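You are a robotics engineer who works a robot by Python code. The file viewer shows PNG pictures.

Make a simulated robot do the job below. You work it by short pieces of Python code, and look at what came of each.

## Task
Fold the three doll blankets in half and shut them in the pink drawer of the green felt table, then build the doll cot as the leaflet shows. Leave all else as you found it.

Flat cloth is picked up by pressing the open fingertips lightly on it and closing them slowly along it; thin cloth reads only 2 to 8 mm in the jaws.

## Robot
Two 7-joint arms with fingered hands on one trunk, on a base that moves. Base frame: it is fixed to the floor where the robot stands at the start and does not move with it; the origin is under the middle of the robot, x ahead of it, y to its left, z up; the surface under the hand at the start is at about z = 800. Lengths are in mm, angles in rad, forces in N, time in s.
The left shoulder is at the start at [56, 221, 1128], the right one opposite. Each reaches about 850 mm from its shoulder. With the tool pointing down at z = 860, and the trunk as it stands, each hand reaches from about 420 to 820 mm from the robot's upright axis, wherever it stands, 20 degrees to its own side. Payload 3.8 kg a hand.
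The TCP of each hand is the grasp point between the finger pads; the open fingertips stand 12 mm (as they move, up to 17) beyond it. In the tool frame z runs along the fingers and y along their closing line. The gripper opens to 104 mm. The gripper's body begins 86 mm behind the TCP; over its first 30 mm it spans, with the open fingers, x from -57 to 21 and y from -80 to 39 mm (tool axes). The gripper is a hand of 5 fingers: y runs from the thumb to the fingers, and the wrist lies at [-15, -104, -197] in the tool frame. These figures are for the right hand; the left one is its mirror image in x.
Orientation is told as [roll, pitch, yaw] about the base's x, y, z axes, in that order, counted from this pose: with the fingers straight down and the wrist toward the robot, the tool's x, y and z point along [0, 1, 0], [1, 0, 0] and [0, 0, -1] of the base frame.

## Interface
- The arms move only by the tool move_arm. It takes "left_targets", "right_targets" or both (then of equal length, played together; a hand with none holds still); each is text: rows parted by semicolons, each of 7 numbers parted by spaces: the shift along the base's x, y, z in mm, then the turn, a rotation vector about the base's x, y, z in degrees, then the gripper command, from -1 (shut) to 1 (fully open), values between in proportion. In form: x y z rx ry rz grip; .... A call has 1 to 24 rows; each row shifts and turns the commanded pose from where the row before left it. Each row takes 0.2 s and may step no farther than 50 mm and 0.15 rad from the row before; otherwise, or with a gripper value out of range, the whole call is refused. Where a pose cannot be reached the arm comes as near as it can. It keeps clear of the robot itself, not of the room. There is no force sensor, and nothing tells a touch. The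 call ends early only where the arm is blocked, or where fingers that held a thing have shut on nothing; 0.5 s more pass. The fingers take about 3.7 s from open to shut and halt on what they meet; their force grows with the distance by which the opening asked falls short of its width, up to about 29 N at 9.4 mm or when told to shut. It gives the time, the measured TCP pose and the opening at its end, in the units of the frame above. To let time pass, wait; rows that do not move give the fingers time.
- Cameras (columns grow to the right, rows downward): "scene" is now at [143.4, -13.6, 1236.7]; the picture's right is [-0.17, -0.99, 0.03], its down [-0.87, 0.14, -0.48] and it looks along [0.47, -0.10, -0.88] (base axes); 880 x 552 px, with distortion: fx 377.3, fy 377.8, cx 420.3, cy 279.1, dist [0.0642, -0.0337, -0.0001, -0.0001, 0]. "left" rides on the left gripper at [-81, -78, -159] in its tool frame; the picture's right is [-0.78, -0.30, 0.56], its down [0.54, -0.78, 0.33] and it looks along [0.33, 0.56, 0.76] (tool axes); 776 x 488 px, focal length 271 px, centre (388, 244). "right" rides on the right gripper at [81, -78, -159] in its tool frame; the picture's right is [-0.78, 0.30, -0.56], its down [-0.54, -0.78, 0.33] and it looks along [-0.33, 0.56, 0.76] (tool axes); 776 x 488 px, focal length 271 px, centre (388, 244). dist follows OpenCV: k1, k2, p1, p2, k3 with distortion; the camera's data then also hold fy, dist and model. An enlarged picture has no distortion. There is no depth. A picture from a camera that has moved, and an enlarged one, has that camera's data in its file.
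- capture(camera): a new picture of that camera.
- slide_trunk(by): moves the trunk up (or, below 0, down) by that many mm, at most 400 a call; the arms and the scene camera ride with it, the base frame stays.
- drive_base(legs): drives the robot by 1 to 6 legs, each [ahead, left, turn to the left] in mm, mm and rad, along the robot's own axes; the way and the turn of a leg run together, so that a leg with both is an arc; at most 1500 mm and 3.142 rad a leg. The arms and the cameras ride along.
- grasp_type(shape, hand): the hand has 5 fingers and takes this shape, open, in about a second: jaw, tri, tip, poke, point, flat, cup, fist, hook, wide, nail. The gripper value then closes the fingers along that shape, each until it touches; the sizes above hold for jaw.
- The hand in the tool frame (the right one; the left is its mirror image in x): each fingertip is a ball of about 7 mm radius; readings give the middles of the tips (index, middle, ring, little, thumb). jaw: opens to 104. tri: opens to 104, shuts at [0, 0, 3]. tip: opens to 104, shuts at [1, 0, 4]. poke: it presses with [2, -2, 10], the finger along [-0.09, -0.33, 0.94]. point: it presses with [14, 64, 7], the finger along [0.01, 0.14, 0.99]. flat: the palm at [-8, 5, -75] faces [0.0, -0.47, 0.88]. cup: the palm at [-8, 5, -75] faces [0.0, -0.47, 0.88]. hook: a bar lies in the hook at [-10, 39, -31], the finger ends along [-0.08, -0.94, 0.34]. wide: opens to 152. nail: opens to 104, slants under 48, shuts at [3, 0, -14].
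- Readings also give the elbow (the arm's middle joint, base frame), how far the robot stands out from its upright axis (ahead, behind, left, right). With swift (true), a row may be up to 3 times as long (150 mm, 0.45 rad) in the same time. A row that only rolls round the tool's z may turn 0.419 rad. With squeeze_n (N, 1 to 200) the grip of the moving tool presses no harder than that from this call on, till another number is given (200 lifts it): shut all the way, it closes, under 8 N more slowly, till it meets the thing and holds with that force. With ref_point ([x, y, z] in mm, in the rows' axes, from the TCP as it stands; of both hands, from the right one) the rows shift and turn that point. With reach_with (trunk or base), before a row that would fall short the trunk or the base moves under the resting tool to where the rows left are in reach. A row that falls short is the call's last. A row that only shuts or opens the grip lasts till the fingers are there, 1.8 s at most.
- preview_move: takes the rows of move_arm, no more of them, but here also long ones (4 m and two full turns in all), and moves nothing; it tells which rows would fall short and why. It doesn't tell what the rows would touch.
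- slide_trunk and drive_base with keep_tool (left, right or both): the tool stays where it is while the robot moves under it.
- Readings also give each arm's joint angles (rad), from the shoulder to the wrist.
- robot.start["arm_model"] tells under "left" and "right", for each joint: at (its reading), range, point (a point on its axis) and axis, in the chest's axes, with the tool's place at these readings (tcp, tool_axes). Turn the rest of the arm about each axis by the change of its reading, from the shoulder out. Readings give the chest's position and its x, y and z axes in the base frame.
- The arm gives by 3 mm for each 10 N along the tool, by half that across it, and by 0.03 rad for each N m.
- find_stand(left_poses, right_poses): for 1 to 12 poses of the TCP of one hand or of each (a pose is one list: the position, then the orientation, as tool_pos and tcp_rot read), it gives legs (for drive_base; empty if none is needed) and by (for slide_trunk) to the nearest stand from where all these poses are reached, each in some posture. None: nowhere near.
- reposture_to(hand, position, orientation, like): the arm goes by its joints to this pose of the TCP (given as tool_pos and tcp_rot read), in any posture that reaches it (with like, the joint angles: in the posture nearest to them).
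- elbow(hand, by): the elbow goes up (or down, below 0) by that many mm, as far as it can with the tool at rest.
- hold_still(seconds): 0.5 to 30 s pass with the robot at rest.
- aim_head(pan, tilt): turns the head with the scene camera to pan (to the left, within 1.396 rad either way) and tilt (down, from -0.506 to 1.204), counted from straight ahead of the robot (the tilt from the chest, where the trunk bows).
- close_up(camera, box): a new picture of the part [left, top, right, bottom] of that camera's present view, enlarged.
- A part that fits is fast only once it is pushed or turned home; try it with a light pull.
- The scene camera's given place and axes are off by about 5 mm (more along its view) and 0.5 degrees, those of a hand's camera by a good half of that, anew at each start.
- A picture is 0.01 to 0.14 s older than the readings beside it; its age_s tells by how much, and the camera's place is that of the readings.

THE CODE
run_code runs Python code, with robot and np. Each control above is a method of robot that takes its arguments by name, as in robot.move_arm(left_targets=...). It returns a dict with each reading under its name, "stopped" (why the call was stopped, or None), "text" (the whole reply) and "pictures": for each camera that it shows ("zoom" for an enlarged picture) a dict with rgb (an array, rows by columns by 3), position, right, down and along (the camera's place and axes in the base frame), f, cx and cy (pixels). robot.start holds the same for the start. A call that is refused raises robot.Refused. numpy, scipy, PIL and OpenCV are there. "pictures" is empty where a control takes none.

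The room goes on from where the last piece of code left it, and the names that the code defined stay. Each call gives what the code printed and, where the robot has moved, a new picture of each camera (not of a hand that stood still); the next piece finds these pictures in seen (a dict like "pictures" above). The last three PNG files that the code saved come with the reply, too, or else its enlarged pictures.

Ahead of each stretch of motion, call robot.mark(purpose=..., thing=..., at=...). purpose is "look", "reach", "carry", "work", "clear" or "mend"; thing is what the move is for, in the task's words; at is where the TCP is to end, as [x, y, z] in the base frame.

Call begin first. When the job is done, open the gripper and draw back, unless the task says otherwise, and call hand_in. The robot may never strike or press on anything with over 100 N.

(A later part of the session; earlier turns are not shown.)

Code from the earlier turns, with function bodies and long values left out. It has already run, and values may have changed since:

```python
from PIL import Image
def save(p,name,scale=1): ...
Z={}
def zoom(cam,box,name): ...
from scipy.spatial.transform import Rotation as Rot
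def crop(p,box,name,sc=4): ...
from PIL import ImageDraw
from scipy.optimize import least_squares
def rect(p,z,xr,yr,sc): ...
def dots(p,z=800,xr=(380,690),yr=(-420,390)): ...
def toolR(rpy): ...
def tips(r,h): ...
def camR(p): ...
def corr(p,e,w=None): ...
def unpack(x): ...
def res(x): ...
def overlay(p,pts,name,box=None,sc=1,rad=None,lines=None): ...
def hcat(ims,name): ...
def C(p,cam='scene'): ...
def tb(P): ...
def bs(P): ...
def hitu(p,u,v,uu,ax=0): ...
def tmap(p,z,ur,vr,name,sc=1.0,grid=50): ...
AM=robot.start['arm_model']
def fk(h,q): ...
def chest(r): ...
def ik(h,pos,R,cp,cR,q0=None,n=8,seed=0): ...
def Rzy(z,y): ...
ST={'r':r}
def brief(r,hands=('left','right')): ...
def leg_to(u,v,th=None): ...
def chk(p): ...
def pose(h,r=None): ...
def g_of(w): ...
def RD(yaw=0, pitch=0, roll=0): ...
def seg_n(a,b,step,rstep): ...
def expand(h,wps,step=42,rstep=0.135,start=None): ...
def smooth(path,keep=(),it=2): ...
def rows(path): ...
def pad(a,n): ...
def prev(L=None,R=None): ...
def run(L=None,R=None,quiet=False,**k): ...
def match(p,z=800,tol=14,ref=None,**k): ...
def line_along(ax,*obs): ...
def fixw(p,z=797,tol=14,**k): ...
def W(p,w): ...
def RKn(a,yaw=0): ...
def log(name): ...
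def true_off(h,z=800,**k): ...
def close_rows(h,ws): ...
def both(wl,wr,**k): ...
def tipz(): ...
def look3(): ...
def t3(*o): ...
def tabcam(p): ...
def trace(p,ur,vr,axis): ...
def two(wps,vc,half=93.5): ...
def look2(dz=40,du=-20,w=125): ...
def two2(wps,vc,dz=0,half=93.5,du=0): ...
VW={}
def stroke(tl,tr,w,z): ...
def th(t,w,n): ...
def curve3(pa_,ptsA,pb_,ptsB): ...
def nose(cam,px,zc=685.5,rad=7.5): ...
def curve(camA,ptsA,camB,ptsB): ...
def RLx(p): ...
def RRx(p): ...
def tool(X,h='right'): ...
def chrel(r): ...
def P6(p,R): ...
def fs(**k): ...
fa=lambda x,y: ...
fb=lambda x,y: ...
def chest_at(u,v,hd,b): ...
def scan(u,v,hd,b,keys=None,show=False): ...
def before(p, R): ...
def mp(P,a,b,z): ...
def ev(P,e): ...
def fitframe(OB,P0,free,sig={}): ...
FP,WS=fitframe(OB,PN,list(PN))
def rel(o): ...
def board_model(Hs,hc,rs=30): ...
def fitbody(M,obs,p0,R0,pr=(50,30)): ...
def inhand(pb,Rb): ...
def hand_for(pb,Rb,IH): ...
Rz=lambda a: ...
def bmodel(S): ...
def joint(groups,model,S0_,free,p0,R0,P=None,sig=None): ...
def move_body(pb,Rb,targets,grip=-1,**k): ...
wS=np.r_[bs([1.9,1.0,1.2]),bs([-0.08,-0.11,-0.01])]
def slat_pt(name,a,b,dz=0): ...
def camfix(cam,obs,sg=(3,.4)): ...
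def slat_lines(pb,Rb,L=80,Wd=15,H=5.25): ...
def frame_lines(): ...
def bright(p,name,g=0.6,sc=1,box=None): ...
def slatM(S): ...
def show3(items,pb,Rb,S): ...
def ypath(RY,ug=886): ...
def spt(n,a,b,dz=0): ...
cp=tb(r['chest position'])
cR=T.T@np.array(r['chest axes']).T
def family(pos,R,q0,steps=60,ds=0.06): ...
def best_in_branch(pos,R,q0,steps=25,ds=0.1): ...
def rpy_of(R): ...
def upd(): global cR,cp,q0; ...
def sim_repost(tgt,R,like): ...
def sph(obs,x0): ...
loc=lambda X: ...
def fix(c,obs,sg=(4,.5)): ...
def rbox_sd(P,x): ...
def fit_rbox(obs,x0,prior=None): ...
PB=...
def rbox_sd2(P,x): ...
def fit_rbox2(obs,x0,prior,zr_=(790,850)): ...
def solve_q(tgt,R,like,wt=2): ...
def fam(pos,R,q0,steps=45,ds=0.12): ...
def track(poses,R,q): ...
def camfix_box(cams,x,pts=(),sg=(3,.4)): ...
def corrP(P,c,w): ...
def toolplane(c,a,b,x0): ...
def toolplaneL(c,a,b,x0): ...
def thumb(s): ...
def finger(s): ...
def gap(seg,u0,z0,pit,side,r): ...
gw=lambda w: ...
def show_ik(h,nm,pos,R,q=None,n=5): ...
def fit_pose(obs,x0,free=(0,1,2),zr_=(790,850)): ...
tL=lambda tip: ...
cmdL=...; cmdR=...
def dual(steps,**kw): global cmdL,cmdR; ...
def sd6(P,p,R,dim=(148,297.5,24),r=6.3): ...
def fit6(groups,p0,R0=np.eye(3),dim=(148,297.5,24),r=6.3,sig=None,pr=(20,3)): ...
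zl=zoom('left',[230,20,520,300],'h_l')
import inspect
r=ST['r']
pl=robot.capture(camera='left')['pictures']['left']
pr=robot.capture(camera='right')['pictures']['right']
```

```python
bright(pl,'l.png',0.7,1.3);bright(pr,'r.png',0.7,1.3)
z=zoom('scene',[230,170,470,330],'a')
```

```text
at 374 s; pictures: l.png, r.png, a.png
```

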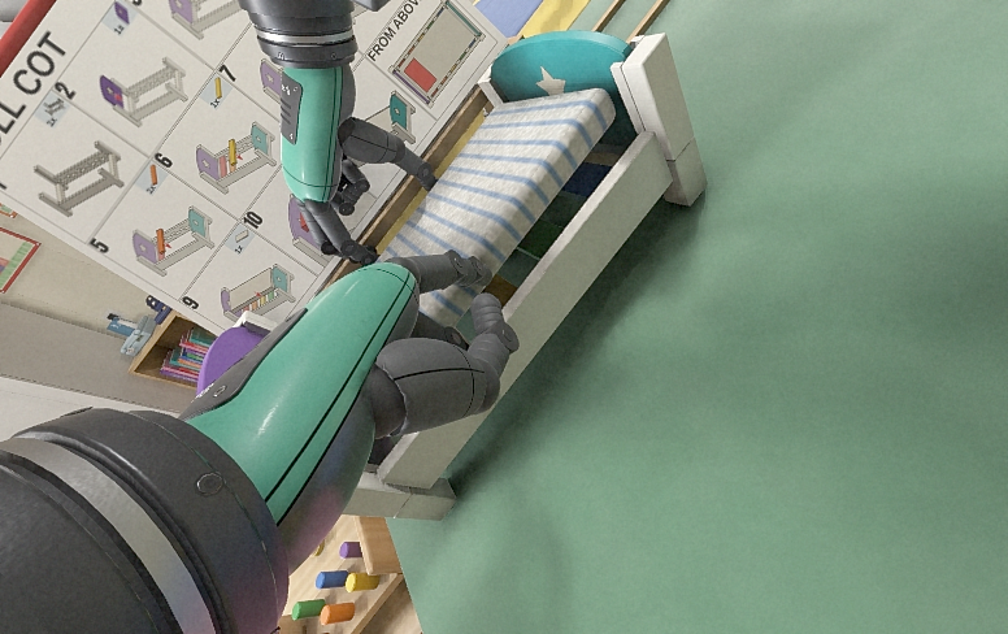

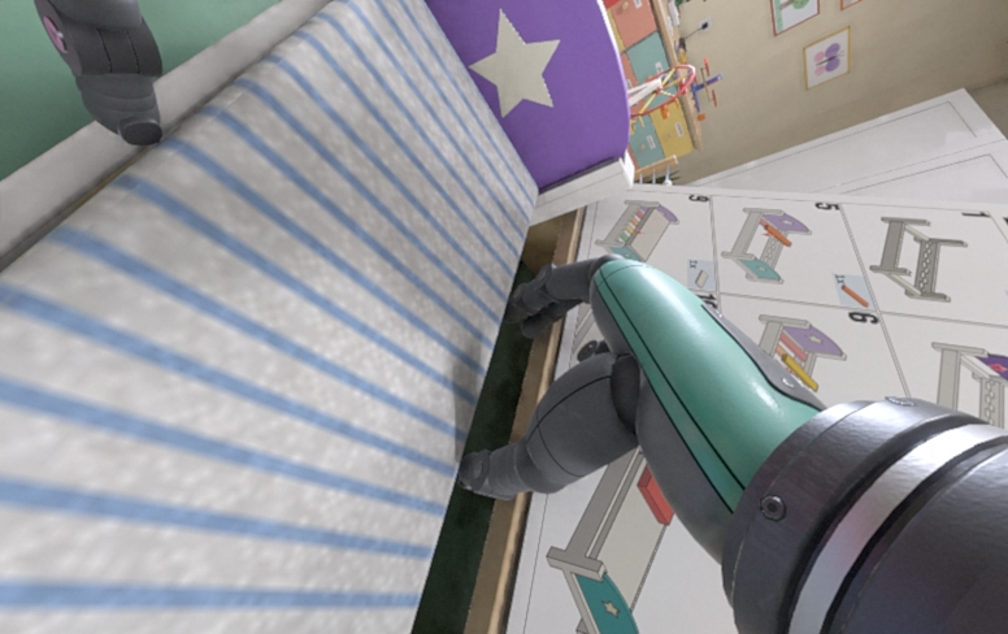

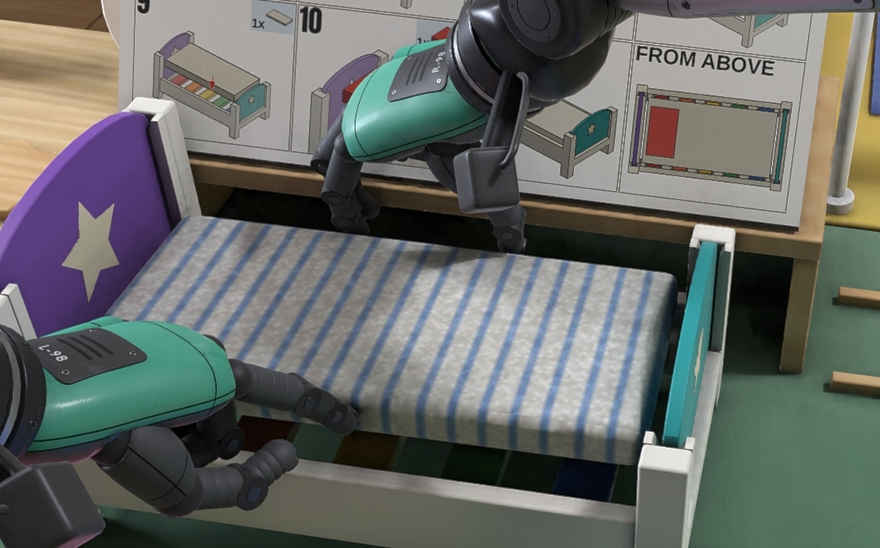

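```python
robot.mark(purpose='carry',thing='mattress',at=[float(x) for x in bs(cmdR[0]+np.array([0,0,-17.]))])
r=dual([((1.5,0,-12),(0,0,-9),1),((2,0,-20),(0,0,-15),1),((2,0,-22.5),(0,0,-17),1)])
for h in('left','right'):
    print(h,[tb(p).round(1) for p in tips(r,h)])
z=zoom('scene',[230,170,470,330],'a')
```

```text
every row is in reach
left fingertips at the last pose, as now bent (base frame): [[691.0, 146.0, 886.0], [628.0, 207.0, 927.0], [634.0, 222.0, 933.0], [639.0, 233.0, 937.0], [650.0, 162.0, 903.0]]
right fingertips at the last pose, as now bent (base frame): [[857.0, 176.0, 882.0], [873.0, 173.0, 887.0], [859.0, 122.0, 949.0], [869.0, 119.0, 960.0], [848.0, 85.0, 886.0]]
t 374.7 stopped None base [130.4, -34.2, 0.763] tb [133.4 -19.7]
left uvz [611.6 260.8 872.7] rot [0.0, -0.138, -0.546] w 0.0 q [1.518, -0.002, -1.934, 1.016, 2.108, -0.475, -0.611] elb [ 192.  347. 1171.]
right uvz [836.  223.1 888.5] rot [-0.318, -0.001, 1.382] w 80.1 q [1.588, 0.958, -1.915, 1.208, 1.676, -0.485, -0.487] elb [ 617. -138. 1198.]
  err left [-0.8  0.4  0.9] [ 0.   0.1 -0. ]
  err right [-0.5  0.4 -0.5] [ 0.  -0.2 -0.1]
[[9.5, 45.8, 4.1], [-10.2, 46.9, 4.2], [-25.0, -6.4, -55.0], [-36.9, -8.0, -62.1], [0.1, -47.9, 2.9]] 
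 [[-13.6, 63.6, 1.0], [8.5, -7.1, -56.6], [25.1, -8.1, -62.8], [36.8, -9.9, -66.8], [-18.2, 30.8, -27.5]]
left [array([663. , 221.8, 880.5]), array([601.7, 274.8, 927.8]), array([607.1, 290.6, 933.8]), array([609.9, 302.2, 937.5]), array([628.1, 233. , 904.2])]
right [array([831.9, 269.4, 881.7]), array([850.7, 269. , 887.7]), array([842. , 216.2, 948.6]), array([851. , 213.8, 959. ]), array([833. , 175.3, 885.7])]
at 375 s; pictures: scene, right, left, a.png
```

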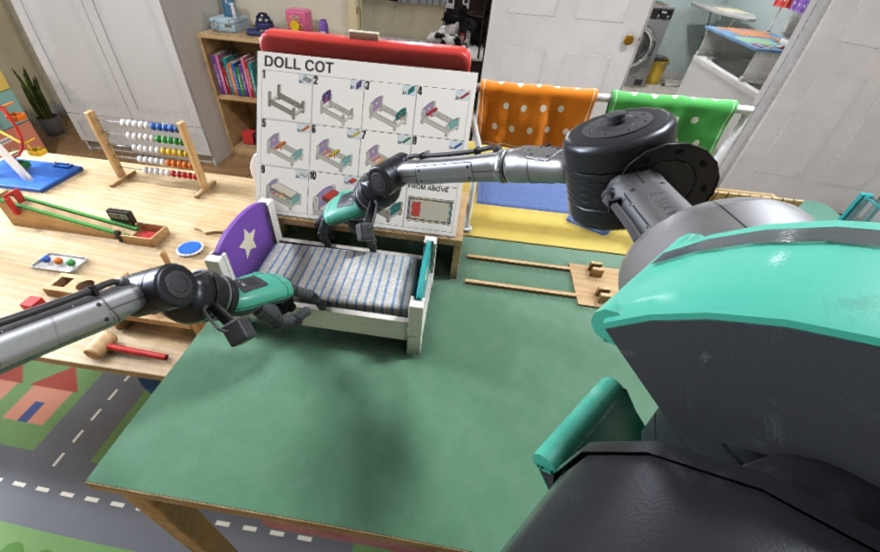

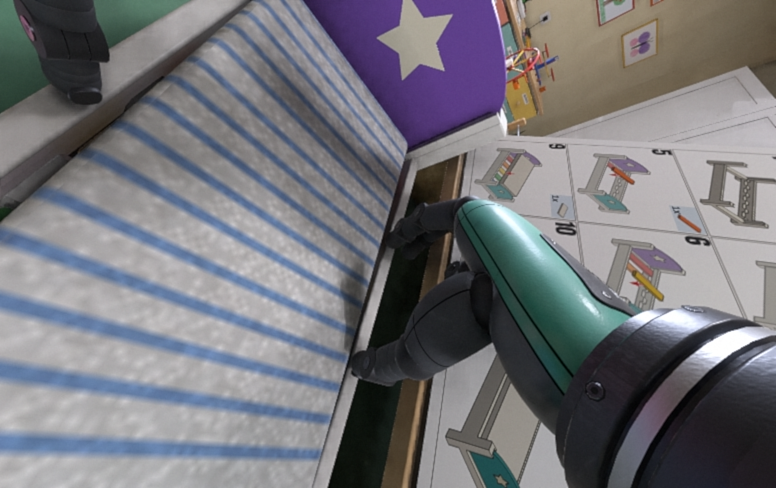

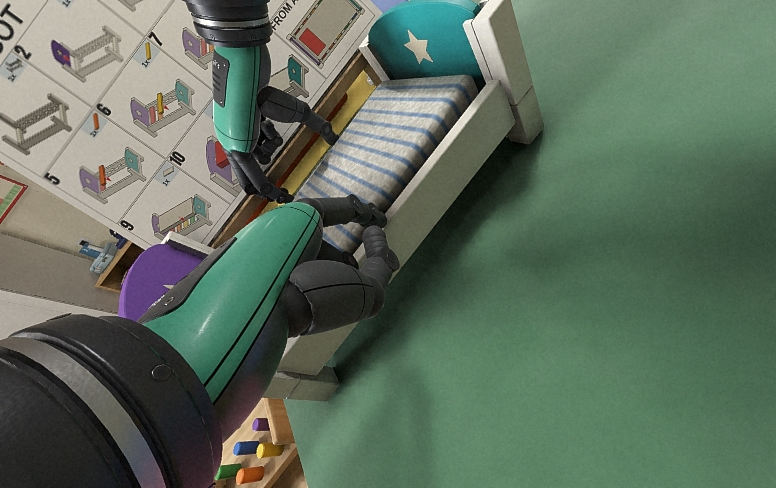

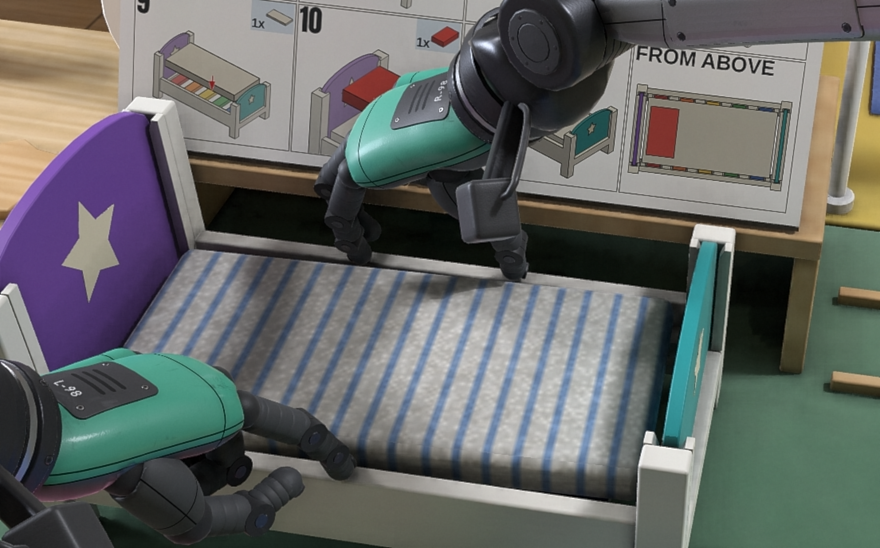

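```python
print(FP)
z1=zoom('scene',[370,225,450,345],'a')
z2=zoom('left',[340,20,560,240],'b')
z3=zoom('right',[0,0,440,260],'c')
```

```text
{'uc': np.float64(753.4529685004435), 'vc': np.float64(221.21078822837688), 'yaw': np.float64(-0.03961615152020019), 'z0': np.float64(799.3710367867207), 'Lh': np.float64(164.9311276134674), 'pw': np.float64(11.433111563713327), 'Do': np.float64(98.80629891487126), 'Db': np.float64(83.78210382049367), 'Dc': np.float64(76.00040030334809), 'zs': np.float64(49.18290504519506), 'zt': np.float64(164.63372975934487), 'zf': np.float64(124.5963323961695), 'zr': np.float64(76.91829854990675), 'zrb': np.float64(29.05999898270679), 'Dro': np.float64(91.15185373240834), 'ct': np.float64(3.352528786548179)}
at 375 s; pictures: a.png, b.png, c.png
```

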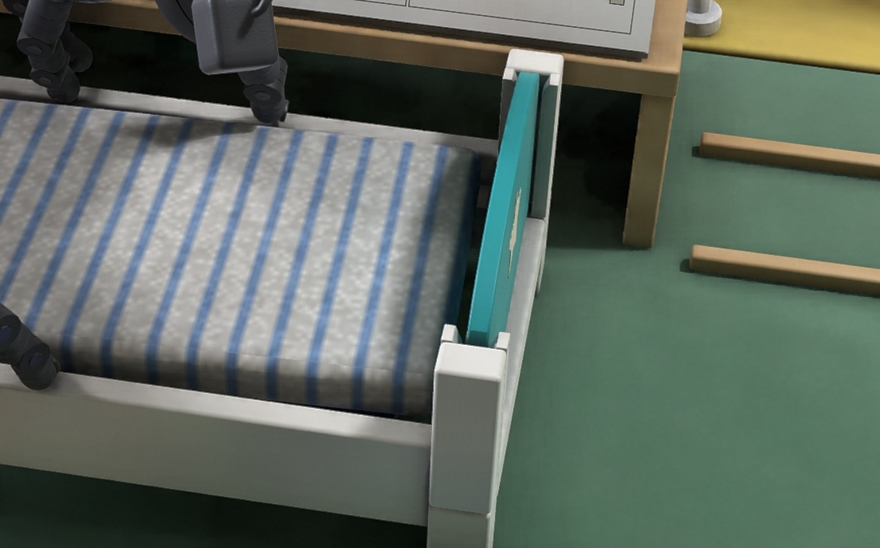

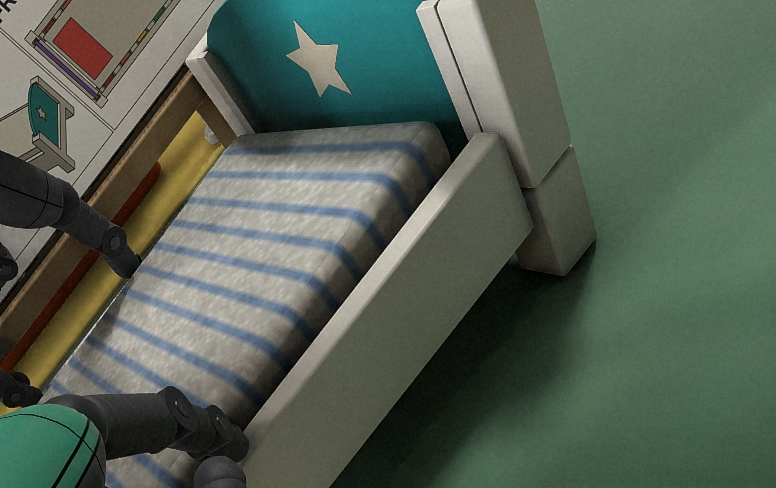

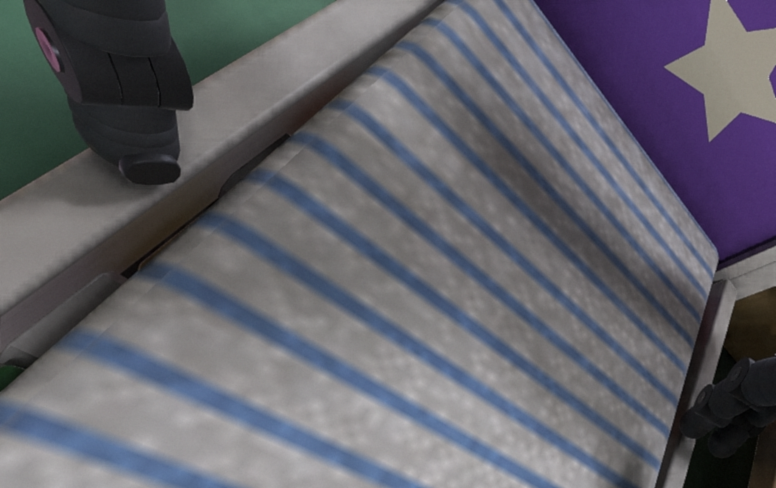

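```python
zA=zoom('scene',[230,170,470,380],'a')
c=W(C(zA),wS)
def box_lines(p,dim,yaw=0):
    R=Rot.from_euler('z',yaw,degrees=True).as_matrix();h=np.array(dim)/2
    P=lambda a,b,c_:bs(np.array(p)+R@(h*[a,b,c_]))
    L=[[P(-1,-1,s),P(1,-1,s),P(1,1,s),P(-1,1,s),P(-1,-1,s)] for s in(1,)]
    return L
im=overlay(c,[],'a.png',lines=box_lines((755,221.2,870.4),(148,298,24))+[[bs(np.array([662.3,60,876.3])),bs(np.array([662.3,380,876.3]))],[bs(np.array([844.6,60,876.3])),bs(np.array([844.6,380,876.3]))]],sc=1.5)
print(im.size)
```

```text
(1320, 822)
at 375 s; pictures: a.png
```

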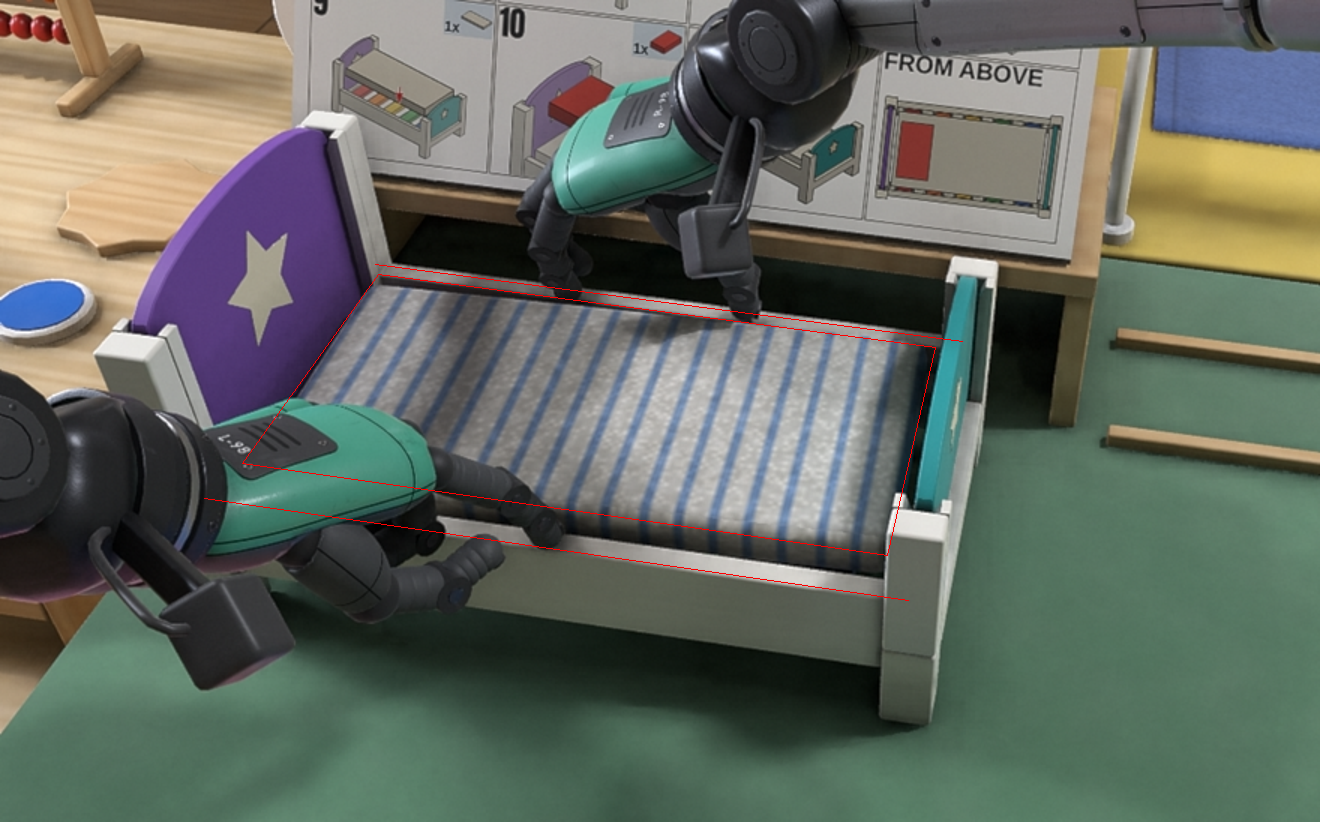

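```python
zS=zoom('scene',[250,225,440,325],'a');zL=zoom('left',[280,20,560,230],'b')
pr=robot.capture(camera='right')['pictures']['right']
bright(zS,'a.png',0.65,1.5);bright(zL,'b.png',0.6,1.5);bright(pr,'c.png',0.7,1.5)
print(zS['rgb'].shape,zL['rgb'].shape,pr['rgb'].shape)
```

```text
(548, 880, 3) (488, 776, 3) (488, 776, 3)
at 375 s; pictures: a.png, b.png, c.png
```

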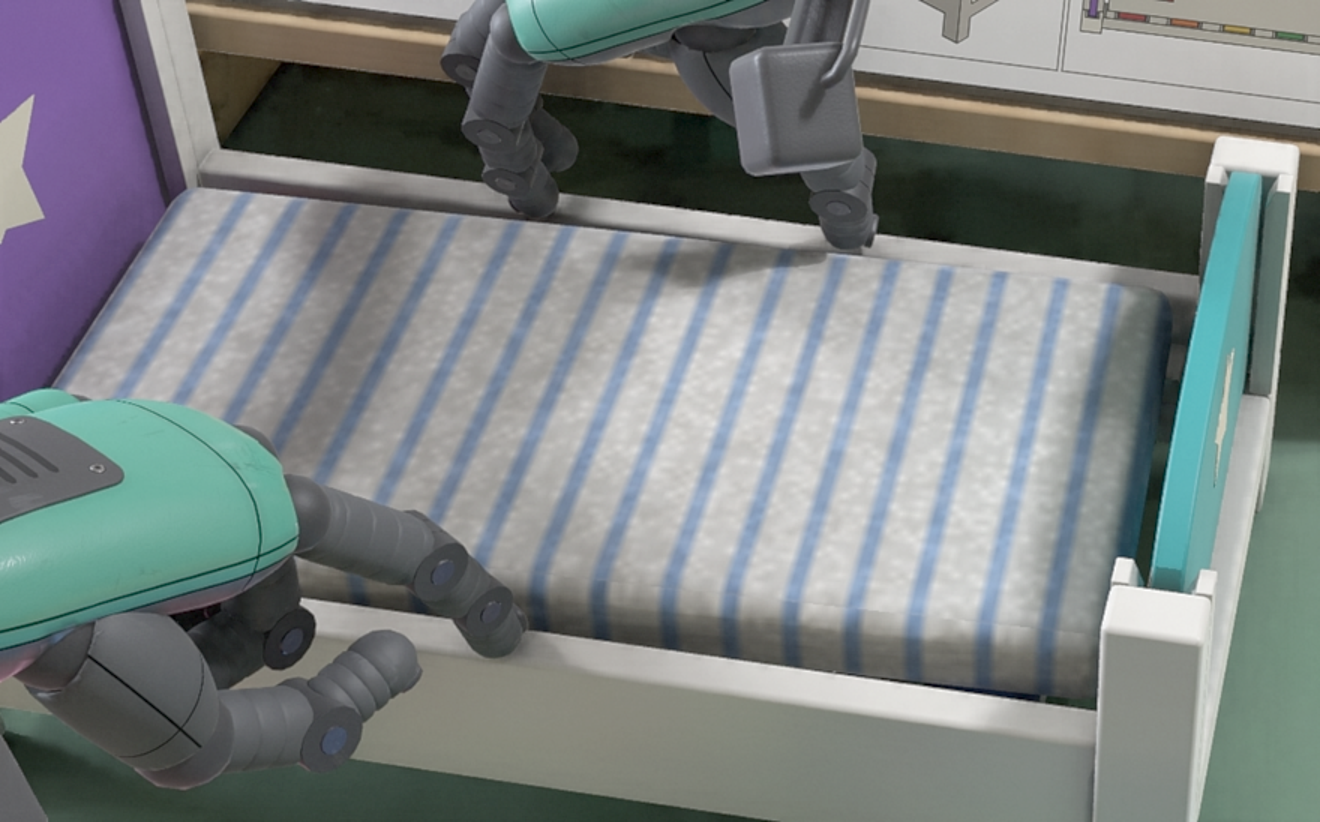

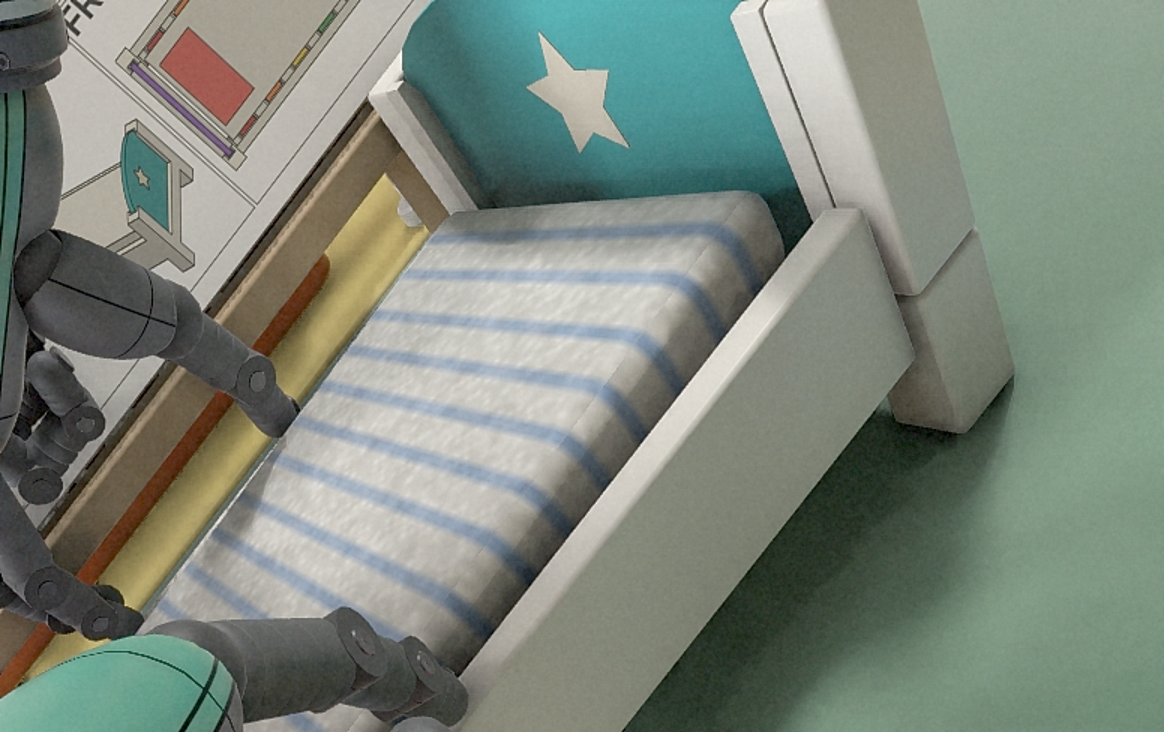

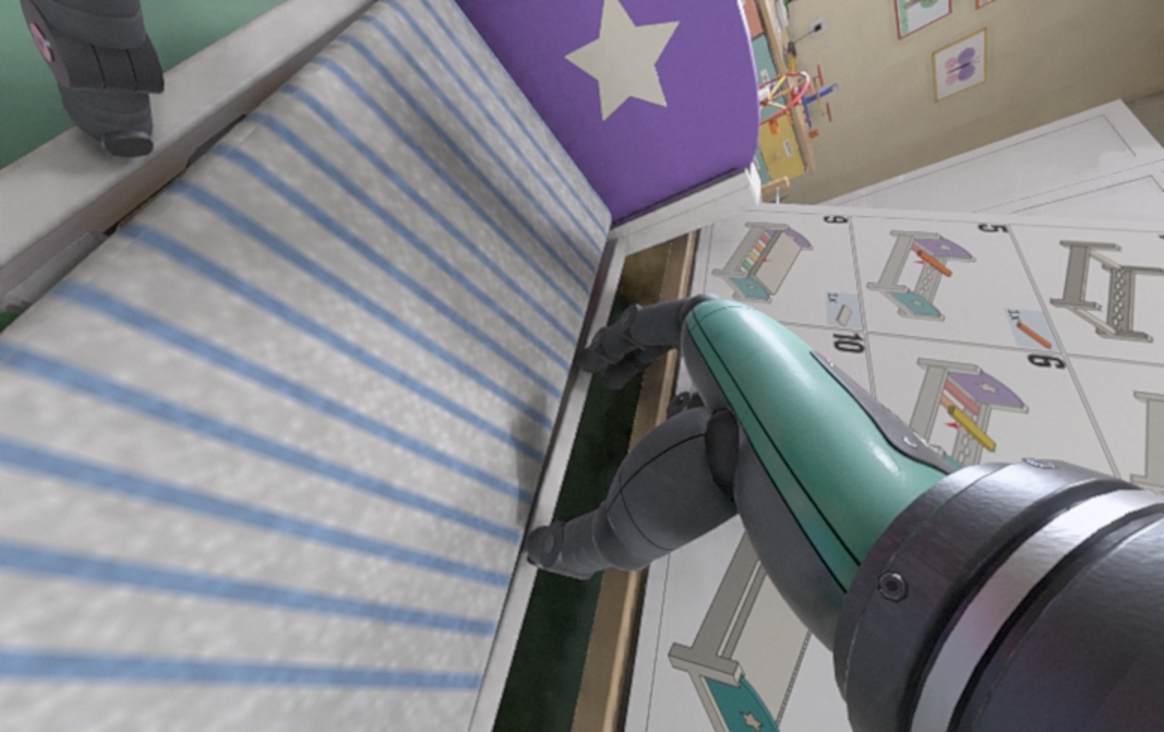

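```python
s=lambda L:[((a+.5)/1.5-.5,(b+.5)/1.5-.5) for a,b in L]
sf=lambda L:[(k,(a+.5)/1.5-.5,(b+.5)/1.5-.5) for k,a,b in L]
gS=[(W(C(zS),wS),s([(260,193),(400,209),(560,226),(690,238),(900,261),(1050,278),(1130,286),(170,208),(120,282),(70,360),(1170,330),(1156,420),(1140,520),(960,686),(1040,694),(1080,697)]),
   sf([('-Dro,-(Lh-pw),zr',1094,746),('Dro,Lh-pw,zr',217,149),('Do,-(Lh-pw),zf',1217,138),('Do,-(Lh+pw),zf',1299,145),('-Do,-(Lh-pw),zf',1102,630),('-Do,-(Lh+pw),zf',1203,640)]))]
gL=[(C(zL,'left'),s([(480,208),(600,200),(720,191),(775,218),(784,245),(425,245),(360,330),(250,480),(180,570)]),
   sf([('-Dro,-(Lh-pw),zr',860,209),('-Dro,-(Lh-pw),zrb',914,357),('-Do,-(Lh-pw),0',965,433),('-Do,-(Lh+pw),0',1014,372)]))]
gR=[(C(pr,'right'),s([(20,318),(100,245),(200,155),(300,73),(360,20),(470,22),(530,102),(600,195),(604,250),(570,370),(520,550),(480,690)]),
   sf([('Dro,Lh-pw,zr',626,238)]))]
pM,RM,ws=fit6([gS,gL,gR],(755,221,870.4))
for a in(-1,1):
    for b in(-1,1): print(a,b,(pM+RM@np.array([74*a,149*b,-12])).round(1))
```

```text
sil [-0.  -0.4 -0.4  0.2 -0.1 -0.4 -0.2  0.1  0.2 -0.3 -0.7 -0.4  0.3  0.1 -0.2 -0.6] fr [2.1 2.9 0.4 1.1 0.4 0.9]
  sil [ 0.   0.1  0.3  0.4 -0.2 -0.3  0.2 -0.2  0.7] fr [1.6 0.3 0.9 0.2]
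  sil [-0.2  0.2  0.5 -0.3 -0.2 -0.8 -0.3  0.6  0.8  0.2  0.1 -0.4] fr [0.7]
pose [753.4 221.  872.8] [-0.58  0.12  1.79] [array([-2. , -1.7,  2.5]), array([ 0.4, -0.5,  1.1]), array([ 2.4, -4.4,  1.4])]
-1 -1 [684.1  69.6 862.4]
-1 1 [674.8 367.5 859.4]
1 -1 [832.   74.2 862.1]
1 1 [822.7 372.1 859.1]
at 375 s; pictures: none, as the robot has not moved
```

```python
print(list(VW.keys()));print(list(Z.keys()))
z3=zoom('right',[0,40,200,230],'c');bright(z3,'c.png',0.55,1.4)
z4=zoom('scene',[385,295,425,325],'a');bright(z4,'a.png',0.55,1.2)
```

```text
['Yframe', 'Yparts', 'Yframe2', 'Yparts2', 'P1', 'F1', 'F2', 'P2', 'R1a', 'R1b', 'L1a', 'F3', 'R2a', 'L2a', 'Fb', 'B1', 'B2', 'B1s', 'P3', 'Bg', 'Hr', 'Hs', 'Hl', 'SL1', 'SL2', 'M1', 'L1', 'L1s', 'L1pose', 'L1z', 'L1zs', 'Mz', 'Mr', 'mg0', 'Pil1', 'Pil1z']
['leaf', 'leaf1', 'leaf2', 'leaf3', 'leaf4', 'frame', 'parts', 'boards', 'pillow', 'za', 'zb', 'zc', 'zd', 'ze', 'knob1', 'knob2', 'frame2', 'k3', 'k4', 'parts2', 'k5', 'k6', 'redbox', 'zy', 'Yframe', 'Yparts', 'Yframe2', 'Yparts2', 'zb2', 'za2', 'zl', 'zr', 'F1', 'P1', 'F2', 'P2', 'R1a', 'R1b', 'L1a', 'F3', 'R2a', 'L2a', 'G1', 'G2', 'G3', 'B1', 'B2', 'B1s', 'P3', 'Hr', 'Hs', 'Hl', 'Hr1', 'Hr2', 'Hs1', 'La', 'Lb', 'SL1', 'SL2', 'M1', 'L1z', 'L1zs', 'h_s', 'h_r', 'h_s2', 'h_r2', 'h_r3', 'h_c', 'h_t', 'h_y', 'h_r4', 'h_s3', 'h_l2', 'h_r5', 'h_m', 'm_r', 'm_r2', 'm_s', 'h_f', 'h_l', 'pil1', 'a.png', 'a', 'b', 'c']
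at 375 s; pictures: c.png, a.png
```

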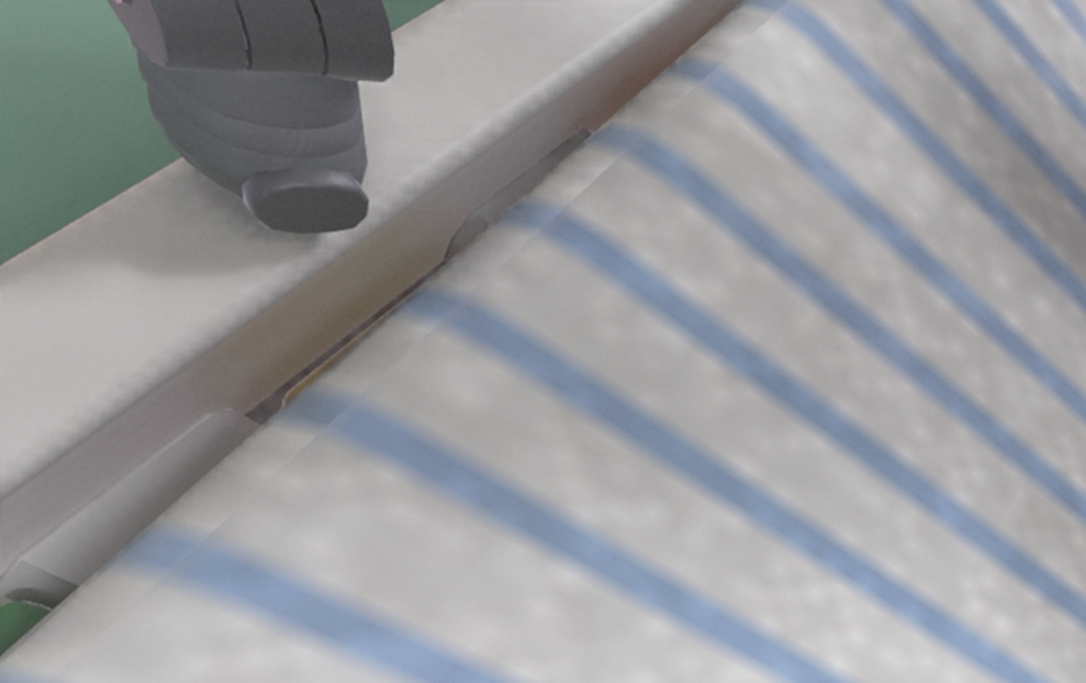

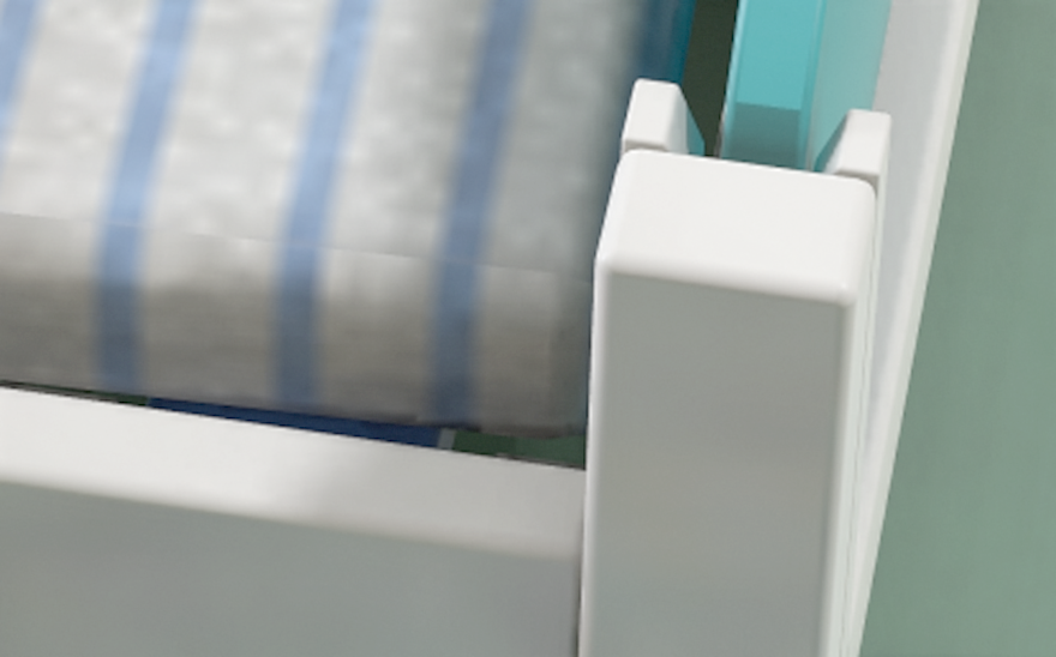

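```python
ks=['SL1','SL2','M1','L1z','L1zs','h_s','h_r','h_s2','h_r2','h_r3','h_c','h_t','h_y','h_r4','h_s3','h_l2','h_r5','h_m','h_f','h_l']
ims=[Image.fromarray(Z[k]['rgb']).resize((388,244)) for k in ks]
sh=Image.new('RGB',(388*4,244*5))
for i,(k,im) in enumerate(zip(ks,ims)):
    ImageDraw.Draw(im).text((4,4),k,fill=(255,0,0));sh.paste(im,(388*(i%4),244*(i//4)))
sh.save('a.png')
```

```text
at 375 s; pictures: a.png
```

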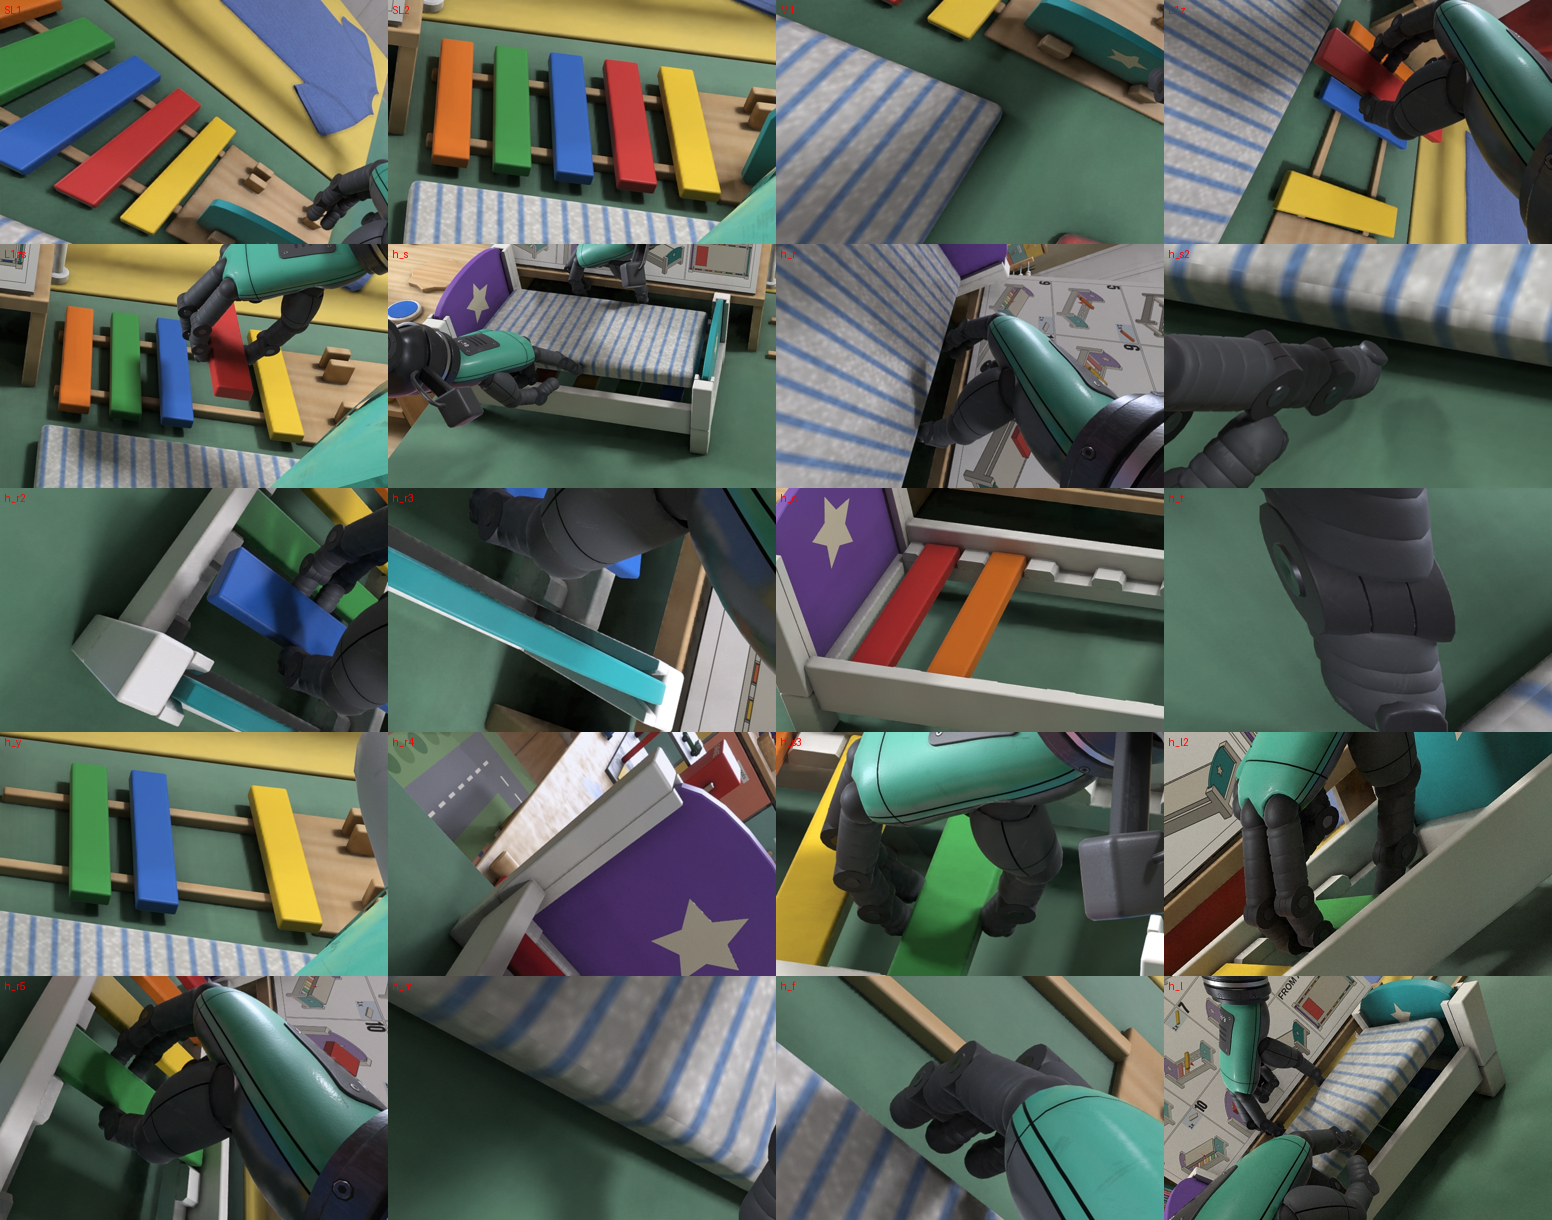

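```python
bright(Z['h_c'],'a.png',0.7,2.6,box=(240,60,700,300))
```

```text
at 375 s; pictures: a.png
```

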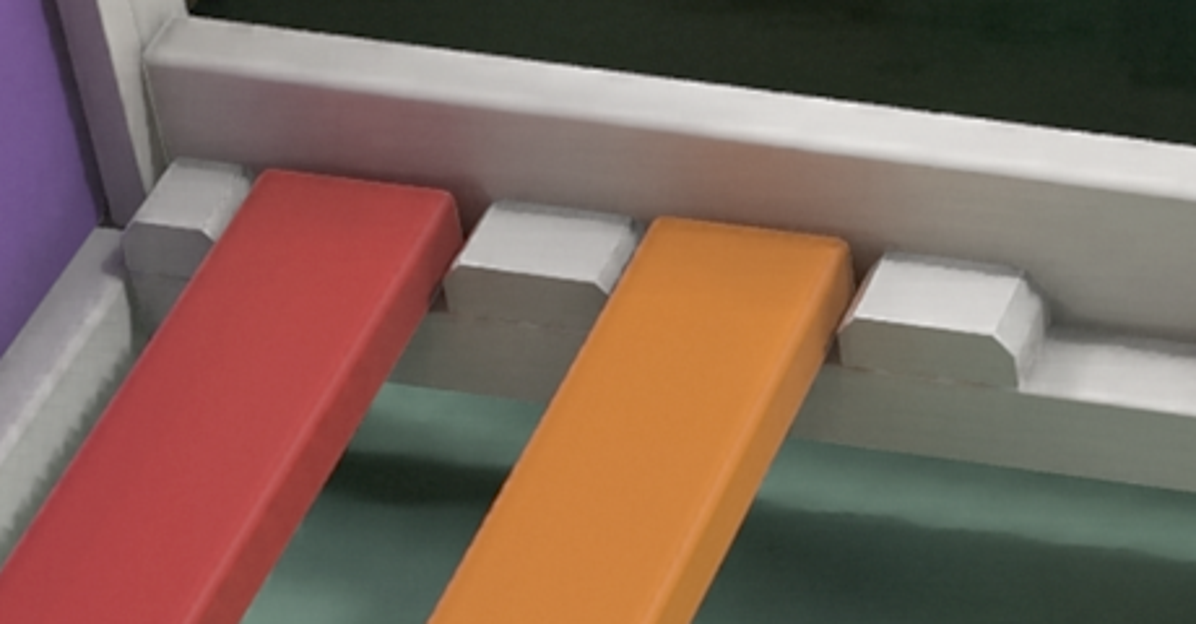

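```python
print(PB)
save(VW['Pil1z'],'a.png');save(Z['pillow'],'b.png')
zq=zoom('scene',[398,180,460,232],'c')
```

```text
[ 685.119 -429.632   -1.015  101.41    60.371   19.926   -0.875]
at 375 s; pictures: a.png, b.png, c.png
```

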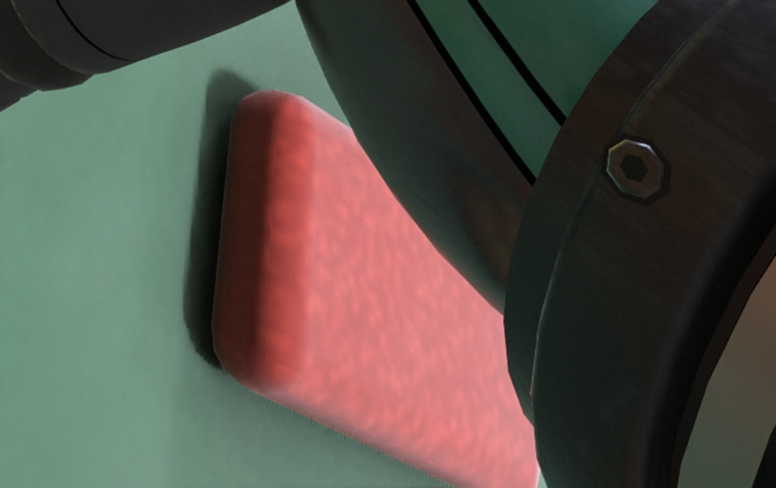

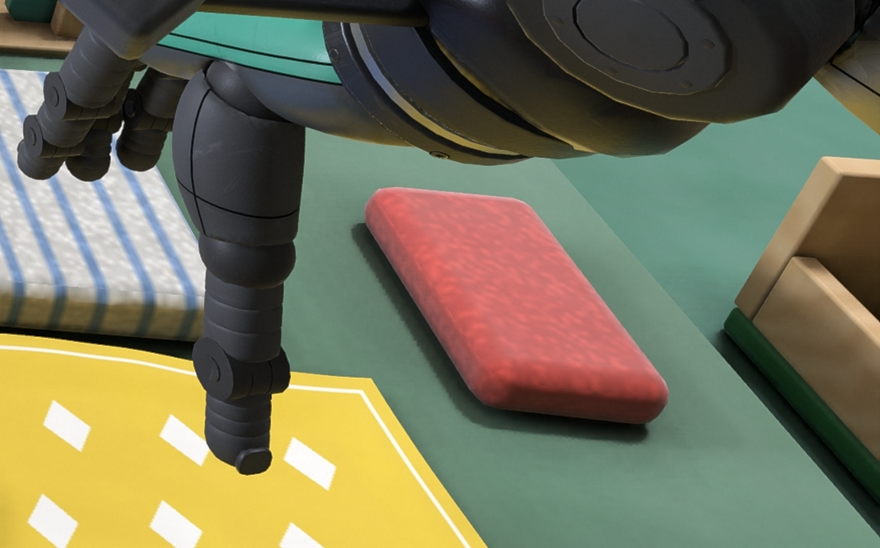

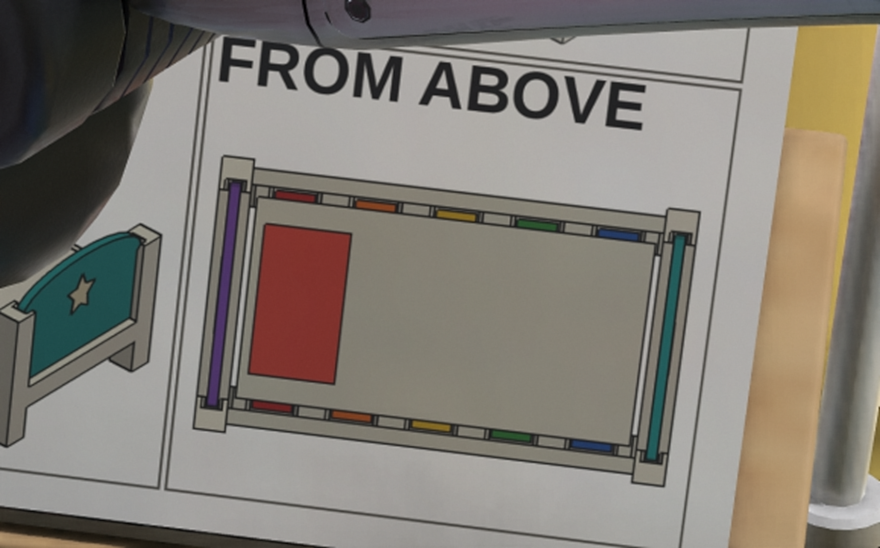

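```python
upd()
print(np.array(AM['right']['range']).round(2).T)
q0=np.array(ST['r']['right_joint angles'])
for pos,R in [((685,-430,812),RD(89,-4,0)),((685,-430,900),RD(89,-4,0)),((685,-430,812),RD(-91,-4,0)),((685,-430,900),RD(-91,-4,0)),((753.5,323,905),RD(90,-22,0)),((753.5,300,990),RD(90,-22,0))]:
    print(pos,[ (o[0],o[1],o[2].tolist(),o[3].tolist()) for o in ik('right',pos,R,cp,cR,q0,n=6)[:2]])
# finger outline model
MC=np.array([21.,-81]);Ls=[51,27.9,24.8]
def fing(yt,zt=4):
    def pts(x):
        a=[x[0],x[0]-x[1],x[0]-1.46*x[1]];P=[MC]
        for l,t in zip(Ls,a):P.append(P[-1]+l*np.array([np.sin(t),np.cos(t)]))
        return np.array(P)
    so=least_squares(lambda x:pts(x)[-1]-[yt,zt],[.6,.9]);return pts(so.x)
for yt in(22,39.5,44.5,59):
    P=fing(yt);print(yt,P.round(1).tolist(),[round(max(P[i,0]*np.cos(np.radians(a))+P[i,1]*np.sin(np.radians(a))+r_ for i,r_ in((1,8.5),(2,7.5),(3,7))),1) for a in(0,4,10,15,20,25)])
```

```text
[[-1.15 -0.4  -2.57  0.03 -2.86 -2.01 -3.  ]
 [ 2.97  2.57  2.57  2.51  2.86  2.01  3.  ]]
(685, -430, 812) [(np.float64(0.0), np.float64(0.53), [-0.26, 1.6, -1.56, 0.8, 0.81, 1.48, 0.43], [544.0, -334.0, 1198.0]), (np.float64(0.0), np.float64(0.53), [-0.26, 1.6, -1.56, 0.8, 0.81, 1.48, 0.43], [544.0, -334.0, 1198.0])]
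(685, -430, 900) [(np.float64(0.0), np.float64(0.58), [0.52, 1.93, -1.99, 1.04, 0.42, 1.42, 0.57], [513.0, -356.0, 1282.0]), (np.float64(0.0), np.float64(0.32), [1.78, 2.24, -1.98, 1.04, 2.33, -1.54, -2.0], [410.0, -419.0, 1185.0])]
(685, -430, 812) [(np.float64(0.0), np.float64(0.44), [0.94, 1.97, -1.87, 1.75, 1.08, -1.11, 2.56], [491.0, -376.0, 1269.0]), (np.float64(0.0), np.float64(0.44), [0.93, 1.97, -1.86, 1.75, 1.08, -1.11, 2.56], [492.0, -376.0, 1269.0])]
(685, -430, 900) [(np.float64(0.0), np.float64(0.37), [0.67, 2.2, -1.56, 1.9, 1.24, -1.12, 2.46], [466.0, -367.0, 1340.0]), (np.float64(0.0), np.float64(0.37), [0.65, 2.2, -1.55, 1.9, 1.24, -1.11, 2.46], [467.0, -365.0, 1342.0])]
(753.5, 323, 905) [(np.float64(0.0), np.float64(0.97), [1.27, 0.86, -1.49, 1.11, -0.78, 0.48, 2.04], [607.0, -119.0, 1144.0]), (np.float64(0.0), np.float64(0.92), [1.02, 0.81, -1.03, 1.11, 1.94, -0.61, -0.94], [593.0, -121.0, 1103.0])]
(753.5, 300, 990) [(np.float64(0.0), np.float64(0.98), [1.13, 0.97, -1.05, 1.32, 1.88, -0.68, -0.72], [606.0, -157.0, 1140.0]), (np.float64(0.0), np.float64(0.94), [1.17, 0.99, -1.12, 1.32, 1.92, -0.66, -0.73], [608.0, -158.0, 1146.0])]
22 [[21.0, -81.0], [50.0, -39.1], [40.0, -13.0], [22.0, 4.0]] [np.float64(58.5), np.float64(55.7), np.float64(51.0), np.float64(46.7), np.float64(42.2), np.float64(38.3)]
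39.5 [[21.0, -81.0], [56.7, -44.6], [52.8, -17.0], [39.5, 4.0]] [np.float64(65.2), np.float64(62.0), np.float64(56.6), np.float64(54.1), np.float64(51.3), np.float64(48.1)]
44.5 [[21.0, -81.0], [57.9, -45.8], [55.9, -18.0], [44.5, 4.0]] [np.float64(66.4), np.float64(63.1), np.float64(59.4), np.float64(56.9), np.float64(53.9), np.float64(50.6)]
59 [[21.0, -81.0], [59.9, -48.0], [63.8, -20.3], [59.0, 4.0]] [np.float64(71.3), np.float64(69.7), np.float64(66.8), np.float64(65.0), np.float64(63.8), np.float64(62.2)]
at 375 s; pictures: none, as the robot has not moved
```

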